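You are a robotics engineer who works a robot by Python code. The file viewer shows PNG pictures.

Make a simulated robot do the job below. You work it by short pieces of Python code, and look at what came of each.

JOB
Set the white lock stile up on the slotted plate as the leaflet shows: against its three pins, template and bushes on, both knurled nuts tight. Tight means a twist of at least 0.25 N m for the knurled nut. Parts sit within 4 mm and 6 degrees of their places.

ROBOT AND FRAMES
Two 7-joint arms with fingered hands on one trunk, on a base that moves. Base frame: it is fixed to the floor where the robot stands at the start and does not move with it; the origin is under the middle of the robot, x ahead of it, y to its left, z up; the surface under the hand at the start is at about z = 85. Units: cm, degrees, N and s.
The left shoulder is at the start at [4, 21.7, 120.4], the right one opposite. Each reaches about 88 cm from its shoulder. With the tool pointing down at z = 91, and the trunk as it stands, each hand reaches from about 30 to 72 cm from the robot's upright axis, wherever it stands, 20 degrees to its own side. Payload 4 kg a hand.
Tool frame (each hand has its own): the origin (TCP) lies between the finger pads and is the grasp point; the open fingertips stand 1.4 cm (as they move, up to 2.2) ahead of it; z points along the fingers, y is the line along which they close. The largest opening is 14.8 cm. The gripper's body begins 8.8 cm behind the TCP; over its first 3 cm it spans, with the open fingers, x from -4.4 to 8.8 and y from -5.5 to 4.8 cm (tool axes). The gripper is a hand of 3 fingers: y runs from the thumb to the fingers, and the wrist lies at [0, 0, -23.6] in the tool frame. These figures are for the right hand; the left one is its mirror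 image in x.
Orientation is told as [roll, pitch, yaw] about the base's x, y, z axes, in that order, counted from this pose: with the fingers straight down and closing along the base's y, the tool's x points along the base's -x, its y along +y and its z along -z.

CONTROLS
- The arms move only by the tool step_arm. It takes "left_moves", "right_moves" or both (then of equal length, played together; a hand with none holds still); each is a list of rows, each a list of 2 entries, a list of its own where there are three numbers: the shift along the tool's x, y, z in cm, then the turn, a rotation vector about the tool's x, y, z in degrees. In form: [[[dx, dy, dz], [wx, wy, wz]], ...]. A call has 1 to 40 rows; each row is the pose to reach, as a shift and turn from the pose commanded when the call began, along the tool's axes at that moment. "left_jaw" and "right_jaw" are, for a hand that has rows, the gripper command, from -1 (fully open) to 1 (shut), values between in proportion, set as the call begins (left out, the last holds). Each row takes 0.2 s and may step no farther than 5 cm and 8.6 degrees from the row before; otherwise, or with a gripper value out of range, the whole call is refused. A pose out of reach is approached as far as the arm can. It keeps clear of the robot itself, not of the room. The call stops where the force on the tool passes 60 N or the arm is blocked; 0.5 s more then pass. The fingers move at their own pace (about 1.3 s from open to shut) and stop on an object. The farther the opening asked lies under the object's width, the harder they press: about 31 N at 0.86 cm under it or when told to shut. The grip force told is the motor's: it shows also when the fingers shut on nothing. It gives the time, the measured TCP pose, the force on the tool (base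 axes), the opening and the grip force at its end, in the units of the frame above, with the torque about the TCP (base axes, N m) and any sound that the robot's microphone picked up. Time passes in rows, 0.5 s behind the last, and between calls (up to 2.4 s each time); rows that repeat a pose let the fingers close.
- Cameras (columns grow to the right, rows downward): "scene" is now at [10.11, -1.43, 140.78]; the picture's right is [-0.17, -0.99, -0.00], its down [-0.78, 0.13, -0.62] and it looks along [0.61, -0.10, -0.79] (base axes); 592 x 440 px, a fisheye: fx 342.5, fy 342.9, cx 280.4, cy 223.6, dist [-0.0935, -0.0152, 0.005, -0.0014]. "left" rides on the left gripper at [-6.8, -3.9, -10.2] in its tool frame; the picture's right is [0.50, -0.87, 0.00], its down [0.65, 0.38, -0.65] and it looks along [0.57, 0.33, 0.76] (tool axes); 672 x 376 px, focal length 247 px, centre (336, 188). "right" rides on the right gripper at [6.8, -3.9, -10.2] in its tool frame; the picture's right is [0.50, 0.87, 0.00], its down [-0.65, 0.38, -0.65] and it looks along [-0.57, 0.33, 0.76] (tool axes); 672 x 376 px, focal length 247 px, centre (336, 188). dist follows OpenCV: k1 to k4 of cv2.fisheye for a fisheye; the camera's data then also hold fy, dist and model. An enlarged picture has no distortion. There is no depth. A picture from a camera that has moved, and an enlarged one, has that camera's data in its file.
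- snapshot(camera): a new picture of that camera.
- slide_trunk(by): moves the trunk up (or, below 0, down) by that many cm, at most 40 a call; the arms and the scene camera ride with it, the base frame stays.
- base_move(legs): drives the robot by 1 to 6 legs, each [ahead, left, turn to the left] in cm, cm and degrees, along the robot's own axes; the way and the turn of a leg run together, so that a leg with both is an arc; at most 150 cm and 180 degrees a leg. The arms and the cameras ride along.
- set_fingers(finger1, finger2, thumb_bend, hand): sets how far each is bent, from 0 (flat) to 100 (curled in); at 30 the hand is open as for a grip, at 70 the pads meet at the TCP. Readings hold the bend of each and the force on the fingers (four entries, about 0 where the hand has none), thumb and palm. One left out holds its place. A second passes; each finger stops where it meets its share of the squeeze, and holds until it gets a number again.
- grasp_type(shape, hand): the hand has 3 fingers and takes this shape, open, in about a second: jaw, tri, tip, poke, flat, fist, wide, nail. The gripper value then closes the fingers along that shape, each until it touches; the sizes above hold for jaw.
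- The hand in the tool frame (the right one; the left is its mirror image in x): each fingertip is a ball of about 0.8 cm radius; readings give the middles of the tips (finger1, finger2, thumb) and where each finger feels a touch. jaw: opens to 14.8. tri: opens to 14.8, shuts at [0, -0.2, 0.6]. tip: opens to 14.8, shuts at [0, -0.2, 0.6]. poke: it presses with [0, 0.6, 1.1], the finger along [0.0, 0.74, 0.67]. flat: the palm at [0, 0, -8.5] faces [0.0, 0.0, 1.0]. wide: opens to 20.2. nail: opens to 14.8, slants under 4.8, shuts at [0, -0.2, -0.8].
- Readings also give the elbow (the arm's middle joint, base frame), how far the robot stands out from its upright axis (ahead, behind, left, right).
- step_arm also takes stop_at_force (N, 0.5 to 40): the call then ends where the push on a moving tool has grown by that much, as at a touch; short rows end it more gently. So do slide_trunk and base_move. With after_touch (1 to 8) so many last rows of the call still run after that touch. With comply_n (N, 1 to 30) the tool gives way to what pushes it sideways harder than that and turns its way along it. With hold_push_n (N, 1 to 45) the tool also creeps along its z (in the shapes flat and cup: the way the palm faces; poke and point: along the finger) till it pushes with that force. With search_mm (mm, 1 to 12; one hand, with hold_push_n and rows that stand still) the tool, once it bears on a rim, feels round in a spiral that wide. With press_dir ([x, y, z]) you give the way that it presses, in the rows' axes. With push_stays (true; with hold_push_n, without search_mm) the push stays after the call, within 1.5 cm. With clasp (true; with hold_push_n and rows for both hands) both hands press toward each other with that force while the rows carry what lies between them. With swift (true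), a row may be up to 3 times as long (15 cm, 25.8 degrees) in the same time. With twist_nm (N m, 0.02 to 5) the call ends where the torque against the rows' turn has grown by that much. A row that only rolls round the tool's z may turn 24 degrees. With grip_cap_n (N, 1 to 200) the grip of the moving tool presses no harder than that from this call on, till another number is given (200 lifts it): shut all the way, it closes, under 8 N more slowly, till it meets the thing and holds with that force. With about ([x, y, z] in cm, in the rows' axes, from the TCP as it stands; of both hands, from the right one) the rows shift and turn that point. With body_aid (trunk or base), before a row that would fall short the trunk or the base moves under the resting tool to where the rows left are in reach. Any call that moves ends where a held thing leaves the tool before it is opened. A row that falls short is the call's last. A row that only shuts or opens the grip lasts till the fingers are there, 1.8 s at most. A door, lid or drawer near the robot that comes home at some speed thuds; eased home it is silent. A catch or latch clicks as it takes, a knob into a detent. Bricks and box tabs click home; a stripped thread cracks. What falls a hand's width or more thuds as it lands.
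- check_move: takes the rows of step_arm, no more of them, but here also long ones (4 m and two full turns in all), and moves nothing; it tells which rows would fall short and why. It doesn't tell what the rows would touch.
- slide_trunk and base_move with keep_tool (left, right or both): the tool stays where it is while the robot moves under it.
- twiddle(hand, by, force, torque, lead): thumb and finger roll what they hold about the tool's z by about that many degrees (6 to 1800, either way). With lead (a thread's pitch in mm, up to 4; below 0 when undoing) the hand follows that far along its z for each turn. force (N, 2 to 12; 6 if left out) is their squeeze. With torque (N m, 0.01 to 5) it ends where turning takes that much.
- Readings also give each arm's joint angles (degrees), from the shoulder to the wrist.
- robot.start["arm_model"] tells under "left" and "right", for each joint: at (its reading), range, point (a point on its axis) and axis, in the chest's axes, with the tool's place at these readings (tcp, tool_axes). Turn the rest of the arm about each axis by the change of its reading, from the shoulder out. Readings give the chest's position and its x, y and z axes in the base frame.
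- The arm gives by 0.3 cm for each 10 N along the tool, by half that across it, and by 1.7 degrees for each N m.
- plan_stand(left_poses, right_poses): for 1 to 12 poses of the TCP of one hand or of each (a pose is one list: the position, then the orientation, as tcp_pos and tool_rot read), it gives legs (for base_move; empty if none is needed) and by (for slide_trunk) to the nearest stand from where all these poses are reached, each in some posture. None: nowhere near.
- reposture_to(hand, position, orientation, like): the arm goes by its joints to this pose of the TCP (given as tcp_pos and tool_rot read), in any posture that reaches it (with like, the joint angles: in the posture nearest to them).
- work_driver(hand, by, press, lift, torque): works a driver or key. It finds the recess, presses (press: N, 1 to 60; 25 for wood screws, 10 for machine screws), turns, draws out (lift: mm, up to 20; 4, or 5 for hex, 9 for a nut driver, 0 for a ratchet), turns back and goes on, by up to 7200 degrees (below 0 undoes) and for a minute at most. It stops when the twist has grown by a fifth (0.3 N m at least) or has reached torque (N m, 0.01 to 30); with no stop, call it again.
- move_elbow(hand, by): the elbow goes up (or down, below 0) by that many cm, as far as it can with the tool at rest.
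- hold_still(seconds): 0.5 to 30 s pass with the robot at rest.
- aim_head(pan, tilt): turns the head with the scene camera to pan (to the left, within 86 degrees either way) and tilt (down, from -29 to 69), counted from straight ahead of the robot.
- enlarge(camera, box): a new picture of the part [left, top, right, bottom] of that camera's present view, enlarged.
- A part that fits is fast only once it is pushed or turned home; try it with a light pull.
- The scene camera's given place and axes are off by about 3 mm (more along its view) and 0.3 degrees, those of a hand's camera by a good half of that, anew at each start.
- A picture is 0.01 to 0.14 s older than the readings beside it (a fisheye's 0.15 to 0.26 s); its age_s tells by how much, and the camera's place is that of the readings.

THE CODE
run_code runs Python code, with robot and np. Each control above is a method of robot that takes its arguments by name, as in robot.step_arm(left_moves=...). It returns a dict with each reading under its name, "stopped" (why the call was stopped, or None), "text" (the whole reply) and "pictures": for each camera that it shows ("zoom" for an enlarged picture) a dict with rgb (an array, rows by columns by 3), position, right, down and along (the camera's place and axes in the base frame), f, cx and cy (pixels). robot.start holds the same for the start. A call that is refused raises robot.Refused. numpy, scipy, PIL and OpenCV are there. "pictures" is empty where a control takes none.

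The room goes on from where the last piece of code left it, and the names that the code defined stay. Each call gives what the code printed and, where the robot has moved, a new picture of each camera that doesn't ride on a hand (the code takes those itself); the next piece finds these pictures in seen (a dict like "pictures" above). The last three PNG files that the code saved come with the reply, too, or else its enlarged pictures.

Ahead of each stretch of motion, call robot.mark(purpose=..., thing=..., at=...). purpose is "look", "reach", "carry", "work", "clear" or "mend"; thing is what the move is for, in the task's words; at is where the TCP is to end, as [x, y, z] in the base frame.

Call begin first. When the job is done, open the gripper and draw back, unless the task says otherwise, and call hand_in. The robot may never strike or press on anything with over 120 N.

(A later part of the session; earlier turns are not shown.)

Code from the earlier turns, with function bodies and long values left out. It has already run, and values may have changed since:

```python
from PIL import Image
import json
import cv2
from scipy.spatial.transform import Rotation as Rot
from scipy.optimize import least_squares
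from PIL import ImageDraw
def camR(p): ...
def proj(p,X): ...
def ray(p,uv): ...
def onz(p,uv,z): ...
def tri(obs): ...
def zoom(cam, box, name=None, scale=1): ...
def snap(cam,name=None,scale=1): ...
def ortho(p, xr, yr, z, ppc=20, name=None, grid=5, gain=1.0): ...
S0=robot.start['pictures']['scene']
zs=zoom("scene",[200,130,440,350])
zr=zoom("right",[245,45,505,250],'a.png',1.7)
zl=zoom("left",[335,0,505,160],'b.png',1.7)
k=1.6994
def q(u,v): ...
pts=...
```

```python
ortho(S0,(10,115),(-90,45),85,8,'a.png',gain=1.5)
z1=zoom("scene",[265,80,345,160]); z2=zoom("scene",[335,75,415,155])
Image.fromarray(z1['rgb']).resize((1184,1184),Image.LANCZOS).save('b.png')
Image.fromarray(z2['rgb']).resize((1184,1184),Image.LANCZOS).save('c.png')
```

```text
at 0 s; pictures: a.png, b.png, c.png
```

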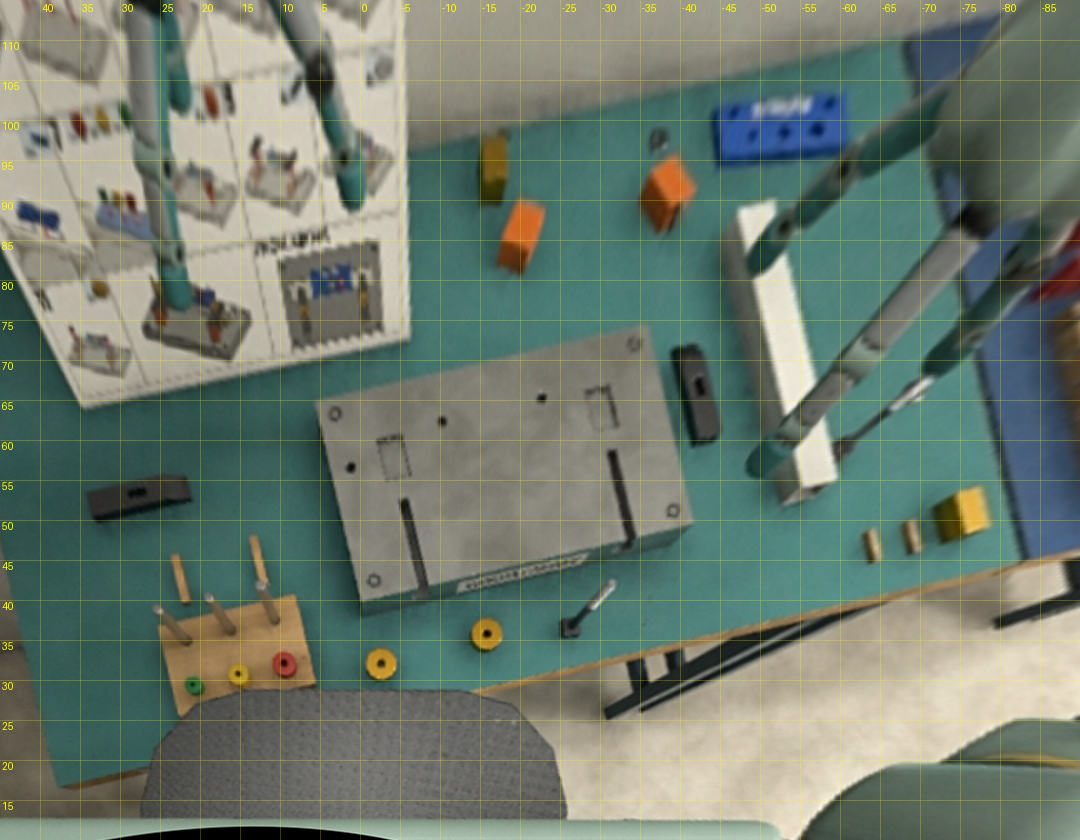

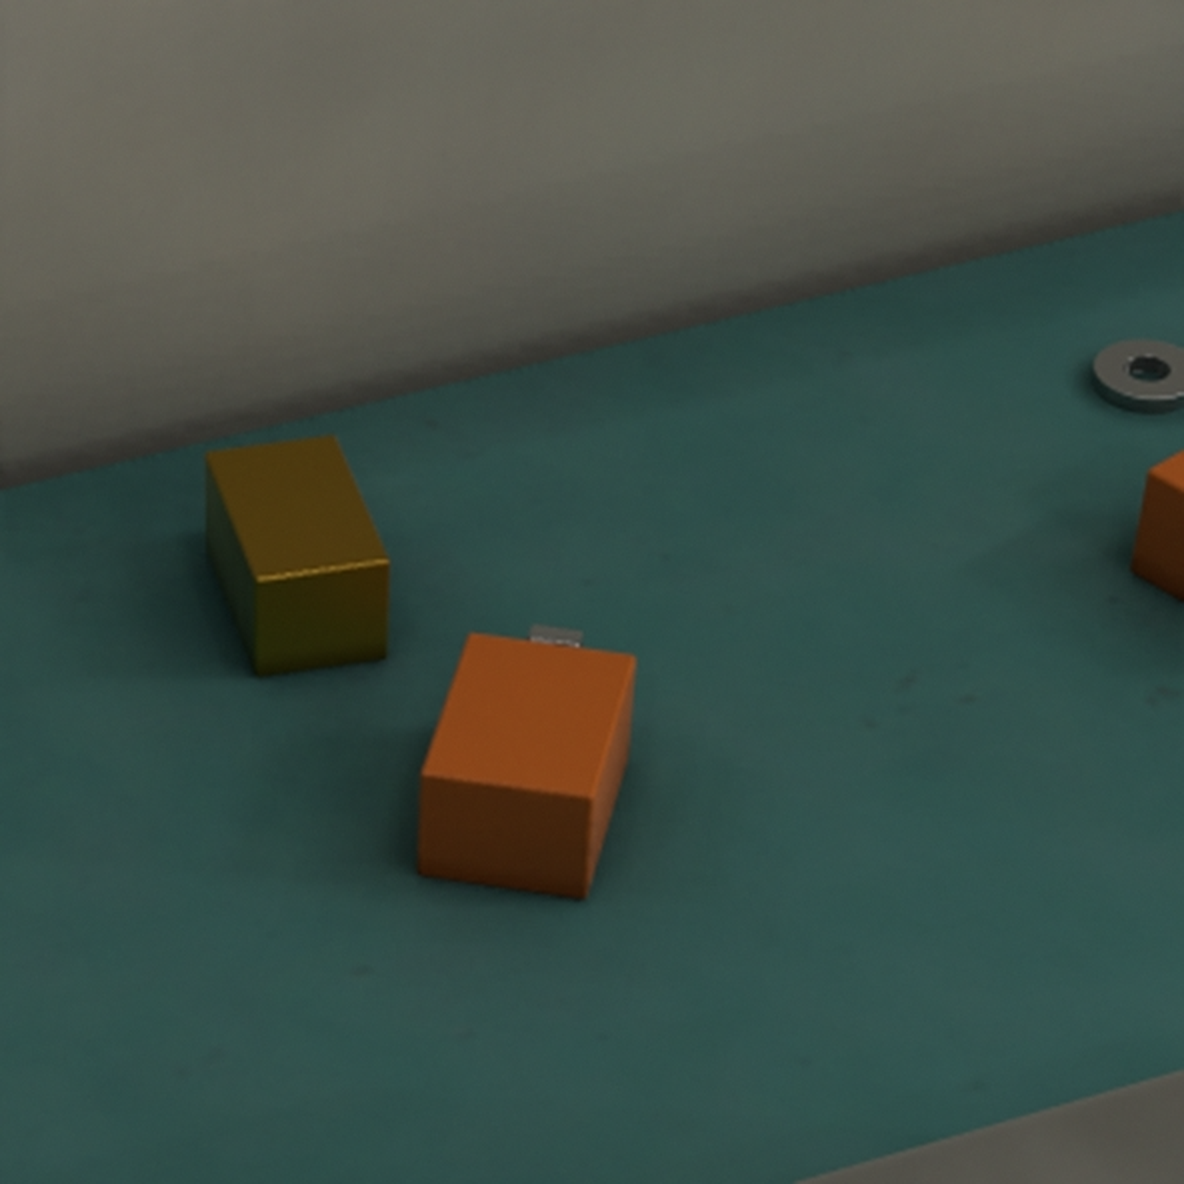

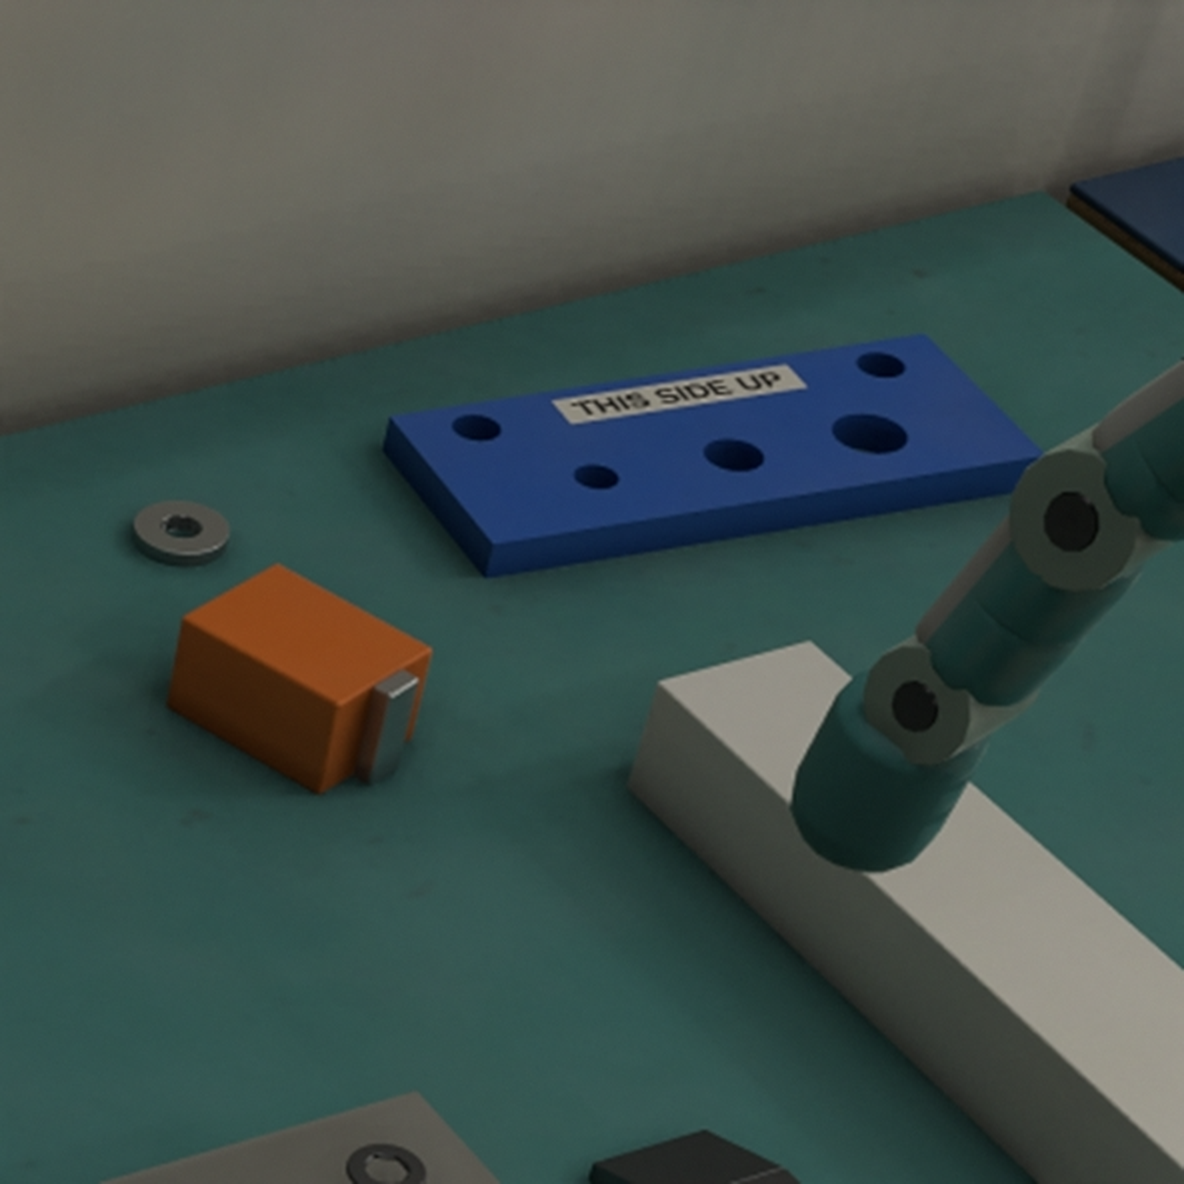

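```python
zl2=zoom("left",[372,150,672,376],'a.png',1.7)
zr2=zoom("right",[422,0,672,200],'b.png',1.7)
for nm,p in dict(brassF=[92,-16.5,87],brassR=[50,-74,87],orA=[83,-19.5,87],orB=[88,-37,87],wash=[97,-37,86],templ=[97,-52,86]).items():
    for yaw in (0,90,-90):
        try:
            r=robot.plan_stand(right_poses=[p+[0,0,yaw]])
            print(nm,yaw,r['text'][:300].replace('\n',' | '))
        except Exception as e: print(nm,e)
```

```text
brassF 0 legs: [[15.0, -37.5, 0.0], [0.0, 0.0, 90.0]] | by: -10.0
brassF 90 legs: [[15.0, -37.5, 0.0], [0.0, 0.0, 90.0]] | by: -10.0
brassF -90 legs: [[15.0, -37.5, 0.0], [0.0, 0.0, 90.0]] | by: -10.0
brassR 0 legs: [[7.5, -22.5, 0.0]] | by: -10.0
brassR 90 legs: [[7.5, -22.5, 0.0]] | by: -10.0
brassR -90 legs: [[7.5, -22.5, 0.0]] | by: -10.0
orA 0 legs: [[7.5, -7.5, 0.0], [0.0, 0.0, 60.0]] | by: -20.0
orA 90 legs: [[7.5, -7.5, 0.0], [0.0, 0.0, 60.0]] | by: -20.0
orA -90 legs: [[7.5, -7.5, 0.0], [0.0, 0.0, 60.0]] | by: -20.0
orB 0 legs: [[15.0, -37.5, 0.0], [0.0, 0.0, 90.0]] | by: -10.0
orB 90 legs: [[15.0, -37.5, 0.0], [0.0, 0.0, 90.0]] | by: -10.0
orB -90 legs: [[15.0, -37.5, 0.0], [0.0, 0.0, 90.0]] | by: -10.0
wash 0 legs: [[15.0, -37.5, 0.0], [0.0, 0.0, 90.0]] | by: -10.0
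wash 90 legs: [[15.0, -37.5, 0.0], [0.0, 0.0, 90.0]] | by: -10.0
wash -90 legs: [[15.0, -37.5, 0.0], [0.0, 0.0, 90.0]] | by: -10.0
templ 0 legs: [[15.0, -52.5, 0.0], [0.0, 0.0, 90.0]] | by: -10.0
templ 90 legs: [[15.0, -52.5, 0.0], [0.0, 0.0, 90.0]] | by: -10.0
templ -90 legs: [[15.0, -52.5, 0.0], [0.0, 0.0, 90.0]] | by: -10.0
at 0 s; pictures: scene, a.png, b.png
```

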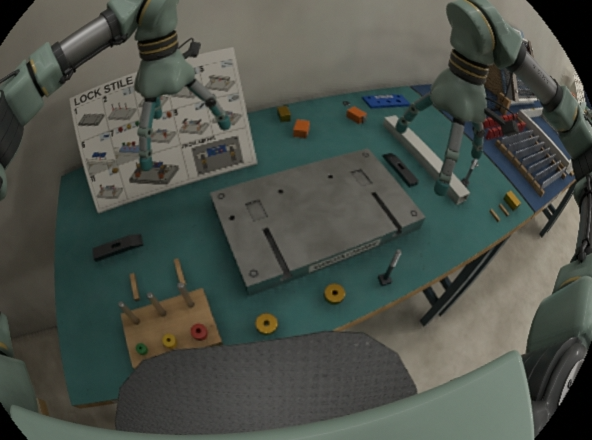

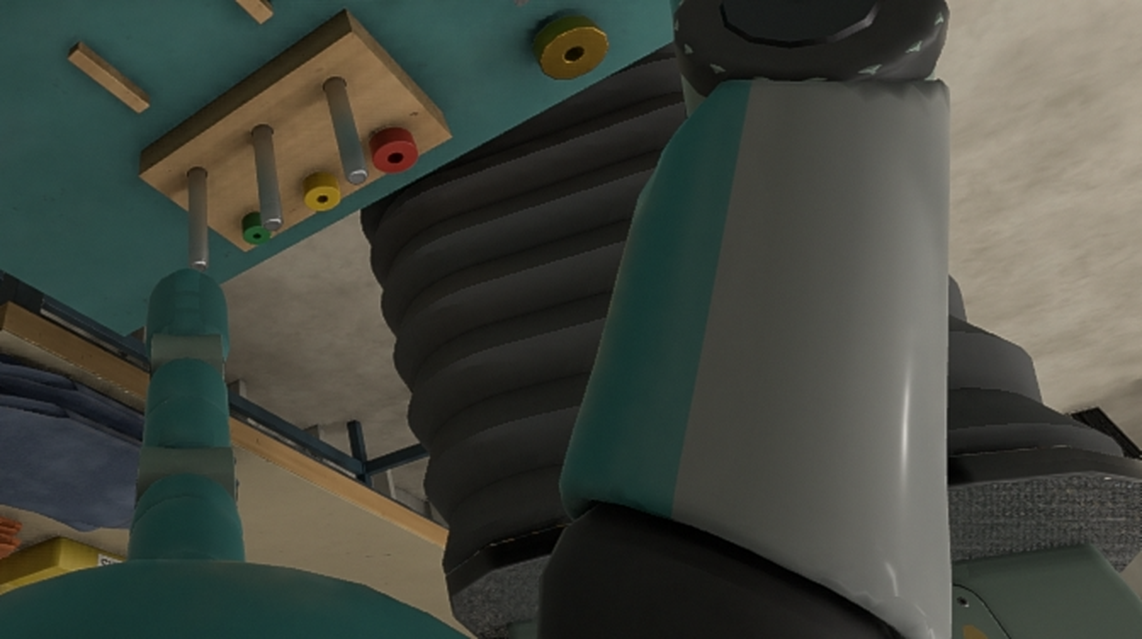

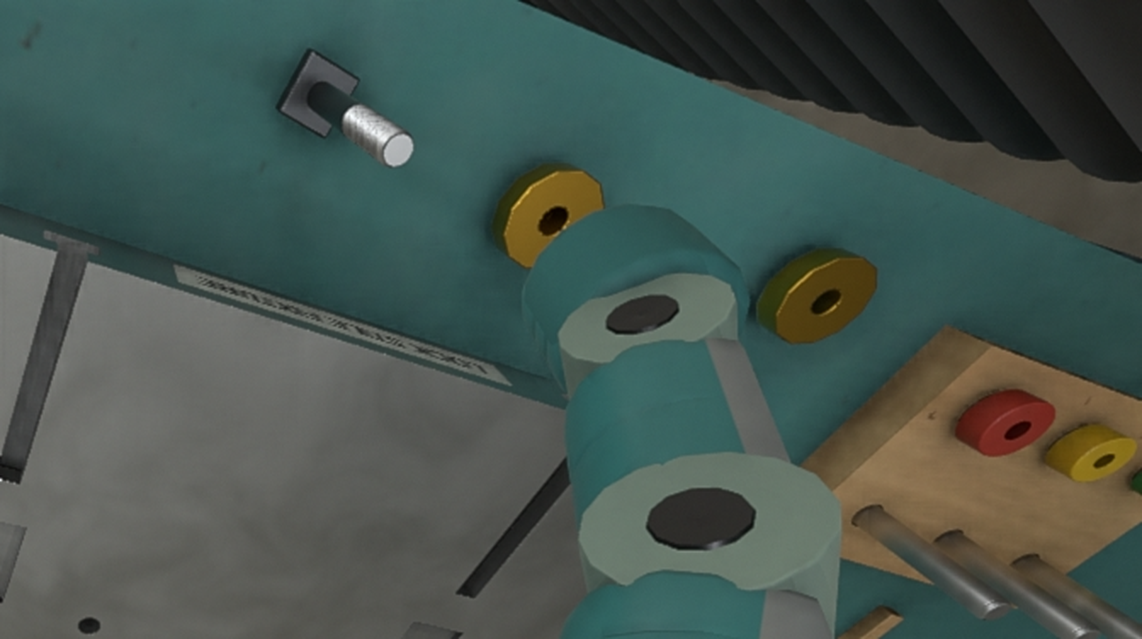

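```python
# flange front edge plane from scene
o,d1=ray(S0,(215,344)); _,d2=ray(S0,(330,331))
n=np.cross(d1,d2)
for uv in [(500,562),(540,551),(955,487),(1000,481),(1060,473)]:
    ol,dl=ray(zl2,q(*uv)); t=n@(o-ol)/(n@dl); print(uv,ol+t*dl)
for z in (104,106,108):
    print(z,[np.round(onz(S0,uv,z)[:2],1).tolist() for uv in [(118,400),(122,385),(140,360),(165,350),(215,344),(330,331),(372,335),(405,362),(416,392)]])
# table edge
for uv in [(68,405),(110,401),(345,327),(450,272),(530,217)]:
    print(uv,onz(S0,uv,85))
AM=robot.start['arm_model']
def fk(side,qd):
    m=AM[side]; R=np.eye(3); t=np.zeros(3); pts=[]
    for i in range(7):
        a=np.array(m['axis'][i],float); a/=np.linalg.norm(a); p=np.array(m['point'][i],float)
        pts.append(R@p+t)
        Ri=Rot.from_rotvec(a*np.radians(qd[i]-m['at'][i])).as_matrix()
        t=t+R@(p-Ri@p); R=R@Ri
    return R@np.array(m['tcp'])+t, R@np.array(m['tool_axes']).T, pts
print(fk('right',AM['right']['at'])[:2])
print(robot.check_move(right_moves=[[[0,0,10],[0,0,0]],[[-30,10,20],[0,0,0]]])['text'])
```

```text
(500, 562) [ 21.519  10.969 108.398]
(540, 551) [ 21.509   8.976 108.213]
(955, 487) [ 20.901  -7.688 108.204]
(1000, 481) [ 20.837  -9.183 108.233]
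(1060, 473) [ 20.754 -11.103 108.27 ]
104 [[16.0, 16.8], [18.0, 16.1], [21.3, 13.4], [22.5, 10.1], [22.8, 4.0], [22.3, -9.2], [20.6, -14.0], [16.2, -17.0], [12.0, -17.4]]
106 [[15.6, 15.8], [17.6, 15.1], [20.7, 12.6], [21.8, 9.4], [22.1, 3.7], [21.6, -8.8], [20.1, -13.3], [15.9, -16.2], [11.9, -16.5]]
108 [[15.3, 14.8], [17.1, 14.2], [20.1, 11.8], [21.1, 8.8], [21.4, 3.4], [20.9, -8.4], [19.5, -12.6], [15.5, -15.3], [11.8, -15.7]]
(68, 405) [16.535 38.838 85.   ]
(110, 401) [18.657 28.07  85.   ]
(345, 327) [ 28.725 -16.036  85.   ]
(450, 272) [ 34.731 -41.503  85.   ]
(530, 217) [ 43.798 -79.148  85.   ]
(array([ 42.64, -32.7 ,  -9.2 ]), array([[-1.   , -0.   ,  0.008],
       [-0.   ,  1.   , -0.001],
       [-0.008, -0.001, -1.   ]]))
right hand would fall short: row 2 (row 2: the arm is stretched; short by 5.8 cm and 0.0 degrees; no clear posture reaches the last pose from here; it does with the base 10.0 cm ahead and 0.0 to the left; it does with the tool turned by [0.0, -30.0, 0.0] degrees about the base axes; with body_aid the robot looks for a place from which the rows are in reach)
right fingertips at the last pose, as now bent (base frame): [[66.4, -18.8, 90.1], [80.6, -18.8, 90.1], [73.5, -31.1, 90.1]]
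at 0 s; pictures: scene
```

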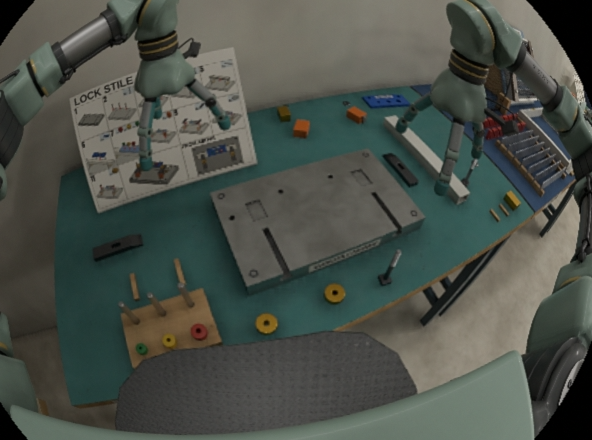

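```python
PC=np.array([54.1,-17.0]); PA=np.radians(13.0)
EU=np.array([np.sin(PA),-np.cos(PA)]); EV=np.array([np.cos(PA),np.sin(PA)])
def uv2xy(u,v): return PC+u*EU+v*EV
def xy2uv(p): p=np.array(p[:2])-PC; return np.array([p@EU,p@EV])
import time
t0=time.time()
r=robot.plan_stand(right_poses=[[92,-16.5,87,0,0,0]]); print({k:v for k,v in r.items() if k!='pictures'})
res=set()
for v in (18,22,26,30,34,38,42):
    for u in (-5,5,15,25,35,45):
        p=uv2xy(u,v)
        r=robot.plan_stand(right_poses=[[p[0],p[1],87,0,0,30]])
        if r.get('legs') is not None:
            L=np.array(r['legs']).reshape(-1,3).sum(0)
            res.add((round(L[2]-13),round(xy2uv(L)[1],1),round(xy2uv(L)[0],1),r['by']))
    if time.time()-t0>40: break
for x in sorted(res): print(x)
print(time.time()-t0)
```

```text
{'stopped': None, 'text': 'legs: [[15.0, -37.5, 0.0], [0.0, 0.0, 90.0]]\nby: -10.0', 'legs': [[15.0, -37.5, 0.0], [0.0, 0.0, 90.0]], 'by': -10.0}
(2, np.float64(-37.6), np.float64(-10.7), -20.0)
(2, np.float64(-37.1), np.float64(20.2), -20.0)
(17, np.float64(-41.6), np.float64(-27.0), -20.0)
(17, np.float64(-41.0), np.float64(3.9), -20.0)
(47, np.float64(-45.0), np.float64(-12.4), -20.0)
(47, np.float64(-44.4), np.float64(18.5), -20.0)
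(47, np.float64(-43.3), np.float64(-19.7), -20.0)
(47, np.float64(-42.7), np.float64(11.2), -20.0)
(77, np.float64(-43.3), np.float64(-19.7), -10.0)
(77, np.float64(-42.7), np.float64(11.2), -10.0)
21.252337217330933
at 0 s; pictures: scene
```

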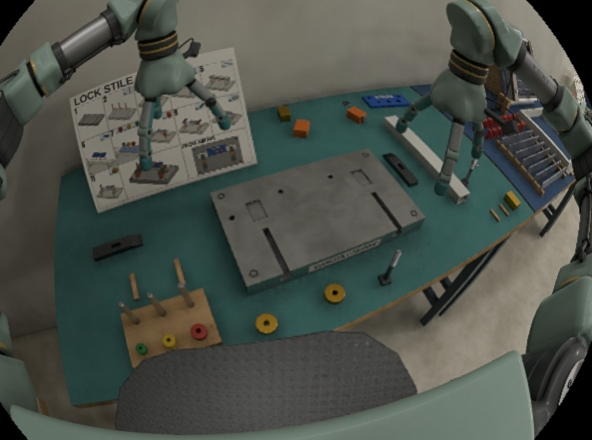

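```python
for uv in [(444,580),(425,485),(408,415),(394,352),(381,300),(370,255),(361,218)]:
    o,d=ray(zl2,q(*uv)); t=(16-o[0])/d[0]; print(uv,o+t*d)
for uv in [(1140,182),(1040,161),(955,142),(885,125),(825,110),(765,95),(712,80)]:
    o,d=ray(zr2,q(*uv)); t=(11-o[1])/d[1]; print(uv,o+t*d)
print(onz(S0,(425,322),0), xy2uv(onz(S0,(425,322),0)))
z=zoom("scene",[400,220,540,360],'a.png',1.5)
```

```text
(444, 580) [ 16.     15.128 107.331]
(425, 485) [ 16.     14.923 102.262]
(408, 415) [16.    14.944 97.823]
(394, 352) [16.    14.873 93.227]
(381, 300) [16.    14.914 88.856]
(370, 255) [16.    14.935 84.591]
(361, 218) [16.    14.951 80.682]
(1140, 182) [19.885 11.    80.448]
(1040, 161) [20.02 11.   75.64]
(955, 142) [20.107 11.    70.649]
(885, 125) [20.127 11.    65.68 ]
(825, 110) [20.125 11.    60.663]
(765, 95) [20.123 11.    54.785]
(712, 80) [20.014 11.    48.52 ]
[ 49.618 -77.231   0.   ] [ 57.679 -17.916]
at 0 s; pictures: a.png
```

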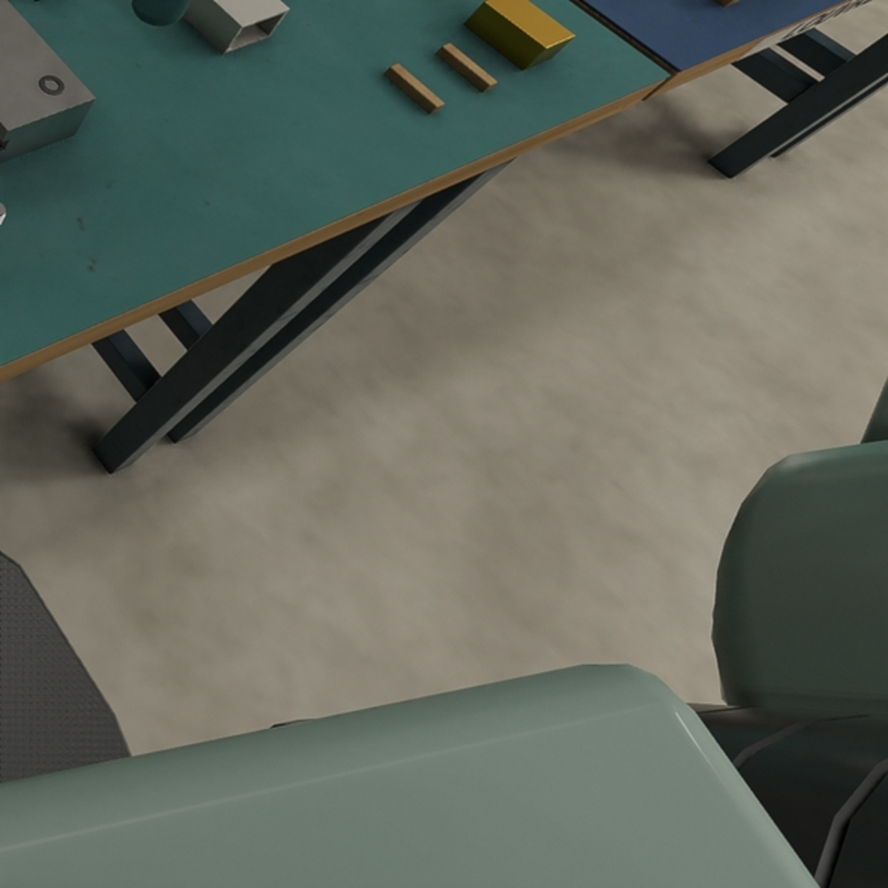

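```python
def show(z,name,scale=2,gain=1.0,pts=None,crop=None):
    im=np.clip(z['rgb']*float(gain),0,255).astype(np.uint8)
    I=Image.fromarray(im).resize((im.shape[1]*scale,im.shape[0]*scale),Image.LANCZOS)
    if pts is not None:
        d=ImageDraw.Draw(I)
        for u,v in proj(z,pts)*scale:
            d.line([(u-4,v),(u+4,v)],fill=(255,0,0)); d.line([(u,v-4),(u,v+4)],fill=(255,0,0))
    I.save(name)
za=zoom("scene",[112,270,222,380]); show(za,'a.png',2,1.4)
zb=zoom("left",[300,150,450,250]); show(zb,'b.png',2,1.2)
zc=zoom("right",[570,100,672,210]); show(zc,'c.png',2,1.2)
```

```text
at 0 s; pictures: a.png, b.png, c.png
```

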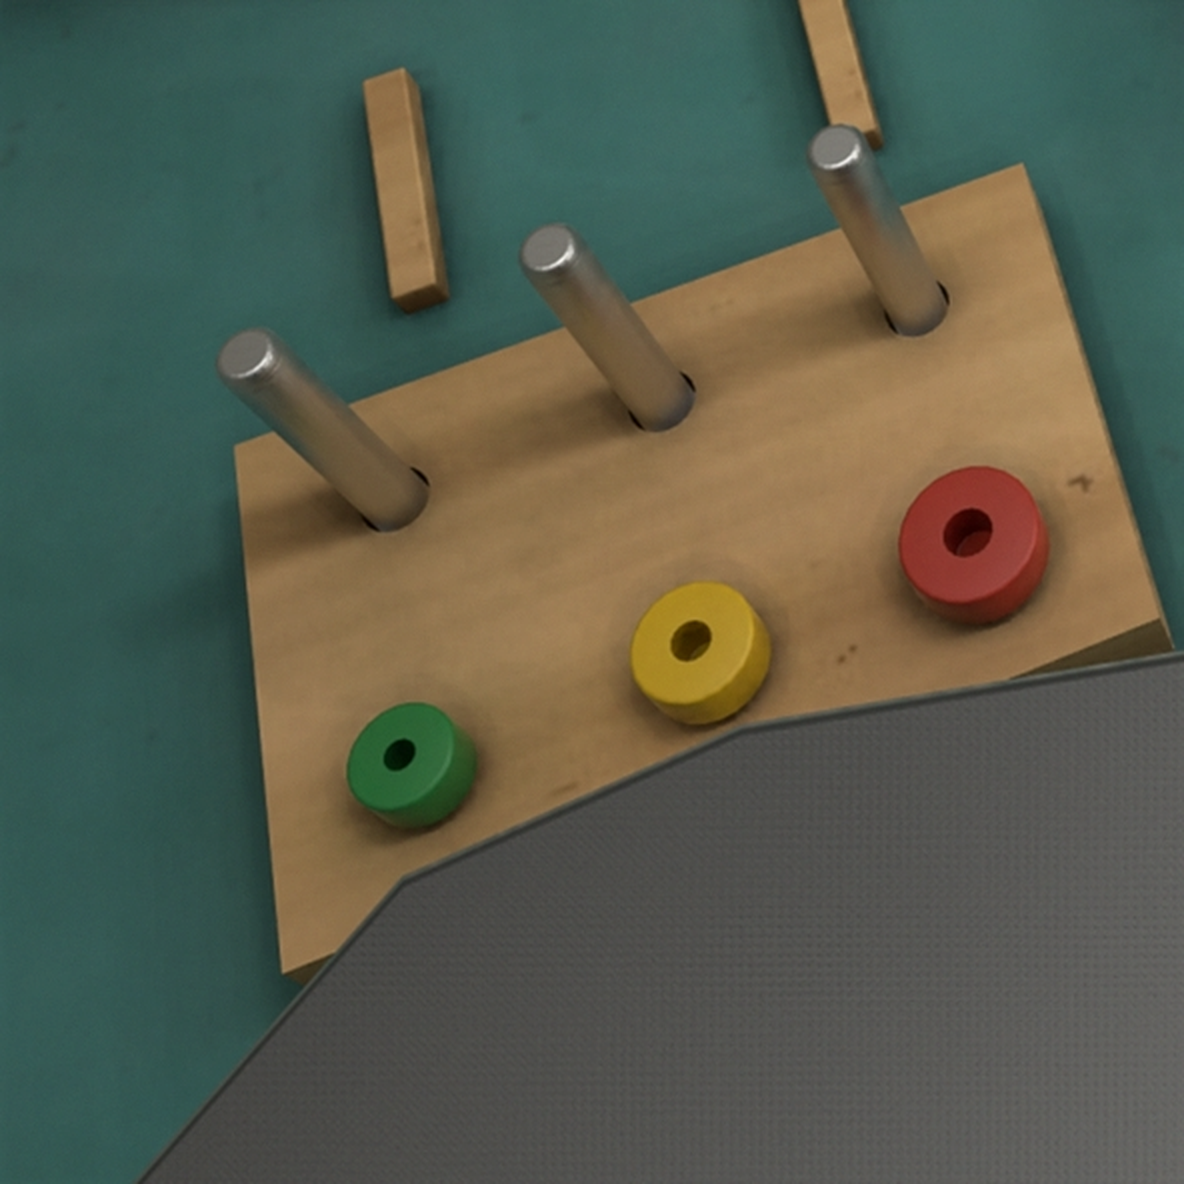

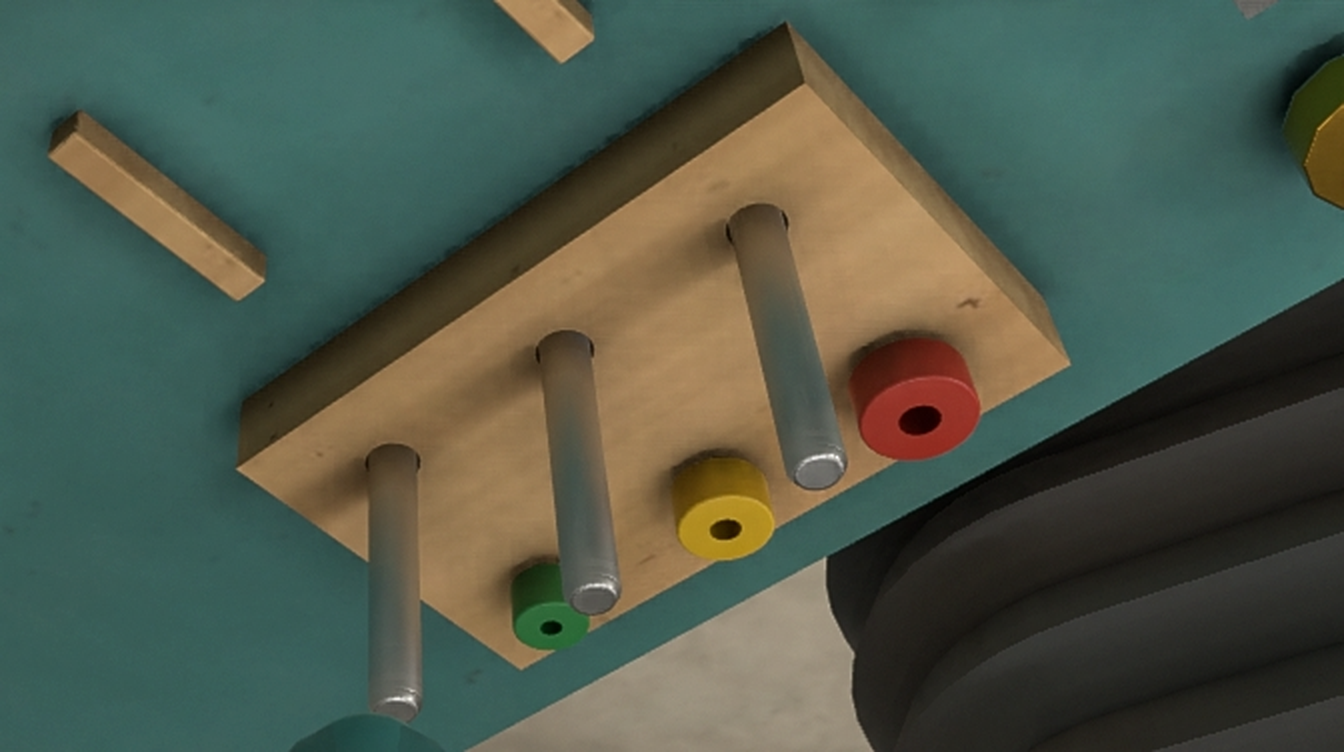

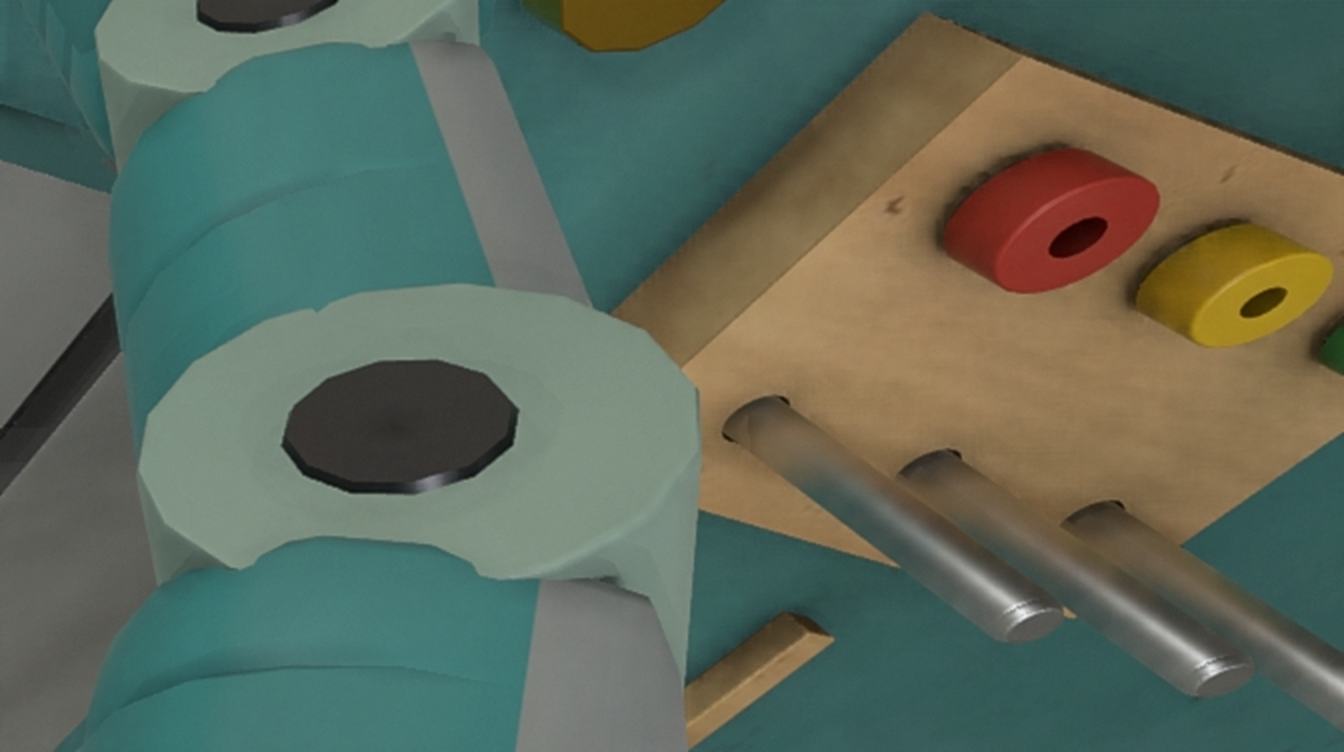

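```python
CAL={c:np.zeros(6) for c in ('scene','left','right')}
OBS=[]  # (cam, pic(no rgb), uv, point)
def lite(p): return {k:v for k,v in p.items() if k!='rgb'}
def addobs(cam,p,d,scale=2):
    for n,uv in d.items(): OBS.append((cam,lite(p),(uv[0]/scale,uv[1]/scale),n))
def corr(p,c):
    R=camR(p); out=dict(p)
    out['position']=np.array(p['position'])+R.T@c[:3]
    R2=(R.T@Rot.from_rotvec(np.radians(c[3:6])).as_matrix()).T
    out['right'],out['down'],out['along']=R2
    return out
for n,o in pts.items():
    for p,uv in o:
        OBS.append(('scene' if p is zs else 'right' if p is zr else 'left',lite(p),uv,n))
addobs('scene',za,dict(p3t=(246,354),p2t=(549,249),p1t=(836,147),bG=(399,754),bY=(691,640),bR=(968,532),wFL=(234,447),wFR=(1023,164),wNL=(282,973),wNR=(1160,619),knot=(1081,483),p1b=(916,307),p2b=(661,401),p3b=(395,498)))
addobs('left',zb,dict(p3t=(397,713),p2t=(594,598),p1t=(819,471),bG=(551,628),bY=(726,529),bR=(920,420),wFL=(237,468),wFR=(806,83),wNL=(522,670),wNR=(1070,364),knot=(968,302),p1b=(757,226),p2b=(565,351),p3b=(393,463)))
addobs('right',zc,dict(p2t=(1224,682),p1t=(1034,626),bY=(1264,302),bR=(1078,237),wNR=(1025,57),knot=(894,206)))
PT={}
def ba(extra=None,verbose=True):
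    names=sorted({o[3] for o in OBS})
    names=[n for n in names if sum(o[3]==n for o in OBS)>=2]
    X0=[tri([(corr(o[1],CAL[o[0]]),o[2]) for o in OBS if o[3]==n])[0] for n in names]
    cams=['scene','left','right']; idx={n:i for i,n in enumerate(names)}
    ob=[o for o in OBS if o[3] in idx]
    pre=[]
    for o in ob:
        R=camR(o[1]); _,d=ray(o[1],o[2]); pre.append((cams.index(o[0]),R,np.array(o[1]['position'],float),R@d,idx[o[3]]))
    def f(x,raw=False):
        C=x[:18].reshape(3,6); X=x[18:].reshape(-1,3); res=[]
        Rc=[Rot.from_rotvec(np.radians(c[3:])).as_matrix() for c in C]
        for ci,R,o,dc,i in pre:
            pc=Rc[ci].T@(R@(X[i]-o)-C[ci,:3]); e=pc-dc*(pc@dc)
            res.append(e/0.04)
        res=np.concatenate(res)
        if raw: return res.reshape(-1,3)*0.04
        pr=np.concatenate([C[0]/[.3,.3,.4,.3,.3,.3],C[1]/[.17,.17,.22,.17,.17,.17],C[2]/[.17,.17,.22,.17,.17,.17]])
        P={n:X[i] for n,i in idx.items()}
        top=[P[n][2] for n in ('h1','h2','h3','sFL','sFR','sNL','sNR','cFL','cFR','cNR','cNL') if n in P]
        ex=list((np.array(top)-np.mean(top))/0.04)
        for n in ('p1','p2','p3'):
            if n+'b' in P: ex+=list((P[n+'t']-P[n+'b'])[:2]/0.15)
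        if extra: ex+=list(extra(P))
        return np.concatenate([res,pr,ex])
    x0=np.concatenate([CAL[c] for c in cams]+X0)
    s=least_squares(f,x0,loss='soft_l1')
    for i,c in enumerate(cams): CAL[c]=s.x[6*i:6*i+6]
    for n,i in idx.items(): PT[n]=s.x[18+3*i:21+3*i]
    r=np.linalg.norm(f(s.x,True),axis=1)
    if verbose:
        print('rms',np.sqrt((r**2).mean()),'worst',[(ob[i][0],ob[i][3],round(r[i],3)) for i in np.argsort(-r)[:4]])
        for c in cams: print(c,CAL[c])
ba()
for n,p in PT.items(): print(n,p,xy2uv(p))
```

```text
rms 0.02227523611652809 worst [('right', 'cFL', np.float64(0.108)), ('scene', 'cFL', np.float64(0.046)), ('scene', 'sNR', np.float64(0.039)), ('right', 'p2t', np.float64(0.036))]
scene [-0.013 -0.606 -0.396 -0.151 -0.048 -0.125]
left [ 0.026 -0.006  0.443  0.073  0.018 -0.056]
right [-0.03   0.021  0.032 -0.002 -0.159  0.078]
bG [28.251 19.522 89.094] [-41.401 -16.97 ]
bR [30.768  8.802 89.057] [-30.389 -16.93 ]
bY [29.509 14.153 89.059] [-35.887 -16.953]
cFL [61.321  5.197 89.032] [-20.004  12.029]
cFR [ 70.4   -33.716  89.039] [19.954 12.122]
cNL [38.05  -0.296 89.024] [-19.886 -11.881]
cNR [ 47.154 -39.175  89.008] [ 20.044 -11.757]
cNRb [ 47.209 -39.195  85.003] [ 20.076 -11.707]
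h1 [53.668  0.971 89.023] [-17.607   3.622]
h2 [59.075 -9.702 89.01 ] [-5.991  6.489]
h3 [ 61.806 -21.377  89.016] [5.998 6.524]
knot [32.086  6.804 87.375] [-28.146 -16.095]
p1b [36.613 10.187 87.394] [-30.424 -10.924]
p1t [36.616 10.149 94.877] [-30.386 -10.929]
p2b [35.34  15.541 87.412] [-35.927 -10.959]
p2t [35.351 15.51  94.872] [-35.894 -10.955]
p3b [34.088 20.878 87.454] [-41.409 -10.979]
p3t [34.06  20.854 94.931] [-41.392 -11.011]
sFL [59.86   2.82  89.034] [-18.016  10.071]
sFR [ 68.127 -32.226  89.026] [17.992 10.243]
sNL [40.445 -1.758 89.031] [-17.923  -9.876]
sNR [ 48.666 -36.797  89.038] [18.067 -9.748]
wFL [35.803 24.384 87.385] [-44.439  -8.519]
wFR [39.695  7.826 87.4  ] [-27.43   -8.451]
wNL [25.12  21.843 87.467] [-44.367 -19.499]
wNR [29.012  5.328 87.401] [-27.399 -19.422]
at 0 s; pictures: none, as the robot has not moved
```

```python
R00=np.diag([-1.,1,-1])
def rpy2R(r): return Rot.from_euler('xyz',r,degrees=True).as_matrix()@R00
def R2rpy(R): return Rot.from_matrix(R@R00.T).as_euler('xyz',degrees=True)
def Y(yaw): return rpy2R([0,0,yaw])
ST={k:v for k,v in robot.start.items() if k!='pictures'}
def upd(r):
    for k,v in r.items():
        if k!='pictures': ST[k]=v
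    return r
def pose(h): return np.array(ST[h+'_tcp_pos'],float), rpy2R(ST[h+'_tool_rot'])
def jaw(gap): return float(np.clip(1-2*gap/14.8,-1,1))
def brief(h,r=None):
    r=r or ST
    print(h,'t',ST['t'],'pos',ST[h+'_tcp_pos'],'rot',ST[h+'_tool_rot'],'F',ST[h+'_ft_force'],'T',ST[h+'_wrist_torque'],'gap',ST[h+'_finger_gap'],'grip',ST[h+'_grip_force'],'stopped',r.get('stopped'))
    print('   tips',ST[h+'_fingertips'],'ff',ST[h+'_finger forces'],'q',ST[h+'_joint angles'])
    known=('t:','left_','right_','trunk travel','robot x','stands out','chest','head pan')
    for l in r.get('text','').split('\n'):
        if l and (not l.startswith(known) or (l.startswith(h) and l.split(':')[0] not in [h+'_'+s for s in ('tcp_pos','tool_rot','ft_force','wrist_torque','finger_gap','grip_force','shape','bend','finger forces','fingertips','joint angles','elbow')])): print('   >',l)
def dense(p0,R0,wps,blend=4.0):
    # wps: list of (pos,R or None); straight legs with rounded corners
    P=[np.array(p0,float)];Rs=[R0]
    for w in wps:
        P.append(np.array(w[0],float)); Rs.append(Rs[-1] if w[1] is None else w[1])
    segs=[]
    for i in range(len(P)-1):
        rv=Rot.from_matrix(Rs[i].T@Rs[i+1]).as_rotvec()
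        L=max(np.linalg.norm(P[i+1]-P[i]),np.degrees(np.linalg.norm(rv))*0.55,1e-6); segs.append((L,rv))
    def at(i,s): return P[i]+(P[i+1]-P[i])*s, Rs[i]@Rot.from_rotvec(segs[i][1]*s).as_matrix()
    out=[]
    n=len(segs); bl=[0]+[min(blend,segs[i][0]/2,segs[i+1][0]/2) for i in range(n-1)]+[0]
    for i in range(n):
        a=bl[i]/segs[i][0]; b=1-bl[i+1]/segs[i][0]
        for s in np.linspace(a,b,40): out.append(at(i,s))
        if i<n-1 and bl[i+1]>0:
            pa,Ra=at(i,b); pb,Rb=at(i+1,bl[i+1]/segs[i+1][0]); Rm=Rs[i+1]
            ra=Rot.from_matrix(Rm.T@Ra).as_rotvec(); rb=Rot.from_matrix(Rm.T@Rb).as_rotvec()
            for s in np.linspace(0,1,20)[1:-1]:
                out.append(((1-s)**2*pa+2*s*(1-s)*P[i+1]+s*s*pb, Rm@Rot.from_rotvec((1-s)**2*ra+s*s*rb).as_matrix()))
    return out
def sample(D,vmax=4.0,wmax=7.5,n=None,ease=True):
    c=[0]
    for (pa,Ra),(pb,Rb) in zip(D[:-1],D[1:]):
        c.append(c[-1]+max(np.linalg.norm(pb-pa)/vmax,np.degrees(Rot.from_matrix(Ra.T@Rb).magnitude())/wmax)+1e-9)
    c=np.array(c); T=c[-1]
    if n is None: n=max(1,int(np.ceil(T+(2.0 if ease and T>1 else 0))))
    w=np.ones(n)
    if ease and n>=3:
        w[0]=0.45; w[-1]=0.35
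        if n>=5: w[1]=0.85; w[-2]=0.7
    s=np.cumsum(w)/w.sum()*T; out=[]
    for x in s:
        j=min(max(np.searchsorted(c,x)-1,0),len(D)-2); a=np.clip((x-c[j])/(c[j+1]-c[j]),0,1)
        (pa,Ra),(pb,Rb)=D[j],D[j+1]
        out.append((pa+(pb-pa)*a,Ra@Rot.from_rotvec(Rot.from_matrix(Ra.T@Rb).as_rotvec()*a).as_matrix()))
    return out
def torows(p0,R0,poses):
    return [[(R0.T@(p-p0)).round(4).tolist(),np.degrees(Rot.from_matrix(R0.T@R).as_rotvec()).round(4).tolist()] for p,R in poses]
def plan(h,wps,vmax=4.0,wmax=7.5,blend=4.0,n=None,ease=True,hold=0):
    p0,R0=pose(h)
    ps=sample(dense(p0,R0,wps,blend),vmax,wmax,n,ease); ps+= [ps[-1]]*hold
    return torows(p0,R0,ps)
def chk(h,wps,**kw):
    rows=plan(h,wps,**kw); r=robot.check_move(**{h+'_moves':rows}); print(len(rows),r['text']); return r
def go(h,wps,gap=None,g=None,vmax=4.0,wmax=7.5,blend=4.0,ease=True,hold=0,check=True,**kw):
    rows=plan(h,wps,vmax,wmax,blend,None,ease,hold)
    if check:
        t=robot.check_move(**{h+'_moves':rows})['text']
        if 'fall short' in t: raise RuntimeError(t)
    a={h+'_moves':rows}
    if gap is not None: a[h+'_jaw']=jaw(gap)
    if g is not None: a[h+'_jaw']=g
    r=upd(robot.step_arm(**a,**kw)); brief(h,r); return r
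chk('left',[([34.06,20.85,101],Y(0)),([34.06,20.85,93.5],None)])
chk('right',[([36.6,10.15,104],Y(0)),([36.6,10.15,93.5],None)])
chk('right',[([35.35,15.5,104],Y(45)),([35.35,15.5,93.5],None)])
```

```text
11 every row is in reach
left fingertips at the last pose, as now bent (base frame): [[41.1, 25.0, 93.0], [26.9, 25.0, 93.0], [34.0, 12.7, 93.0]]
16 every row is in reach
right fingertips at the last pose, as now bent (base frame): [[29.5, 14.3, 93.0], [43.7, 14.3, 93.0], [36.6, 2.0, 93.0]]
17 every row is in reach
right fingertips at the last pose, as now bent (base frame): [[27.4, 13.5, 93.0], [37.4, 23.5, 93.0], [41.1, 9.8, 93.0]]
at 0 s; pictures: scene
```

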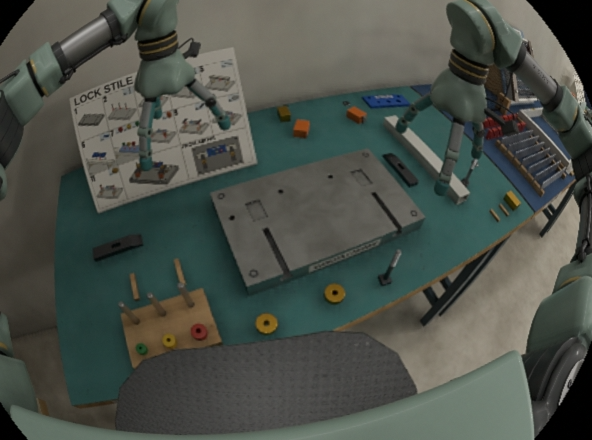

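```python
robot.mark(purpose="reach",thing="first pin",at=[34.06,20.85,93.3])
r=go('left',[([34.06,20.85,103],Y(0)),([34.06,20.85,98.5],None)],gap=4.0)
z=zoom("scene",[125,55,215,145],'a.png',1.8)
L1=snap('left','b.png',2)
zs1=zoom("scene",[70,220,220,370],'c.png',1.8)
```

```text
left t 3.2 pos [34.12, 20.8, 98.56] rot [0.0, 0.1, 0.1] F [-0.2, -0.6, -0.1] T [0.0, -0.03, -0.01] gap 3.99 grip 0.0 stopped None
   tips [[-2.32, 1.41, 0.57], [2.39, 1.41, 0.62], [0.06, -2.79, 0.52]] ff [0.0, 0.0, 0.0, 0.1, 0.0, 0.1] q [88.1, 51.4, -83.0, 138.2, -125.6, 116.1, -41.7]
   > left joints allow a turn about the tool's z of: [140.0, -250.0]
at 3 s; pictures: scene, a.png, b.png, c.png
```

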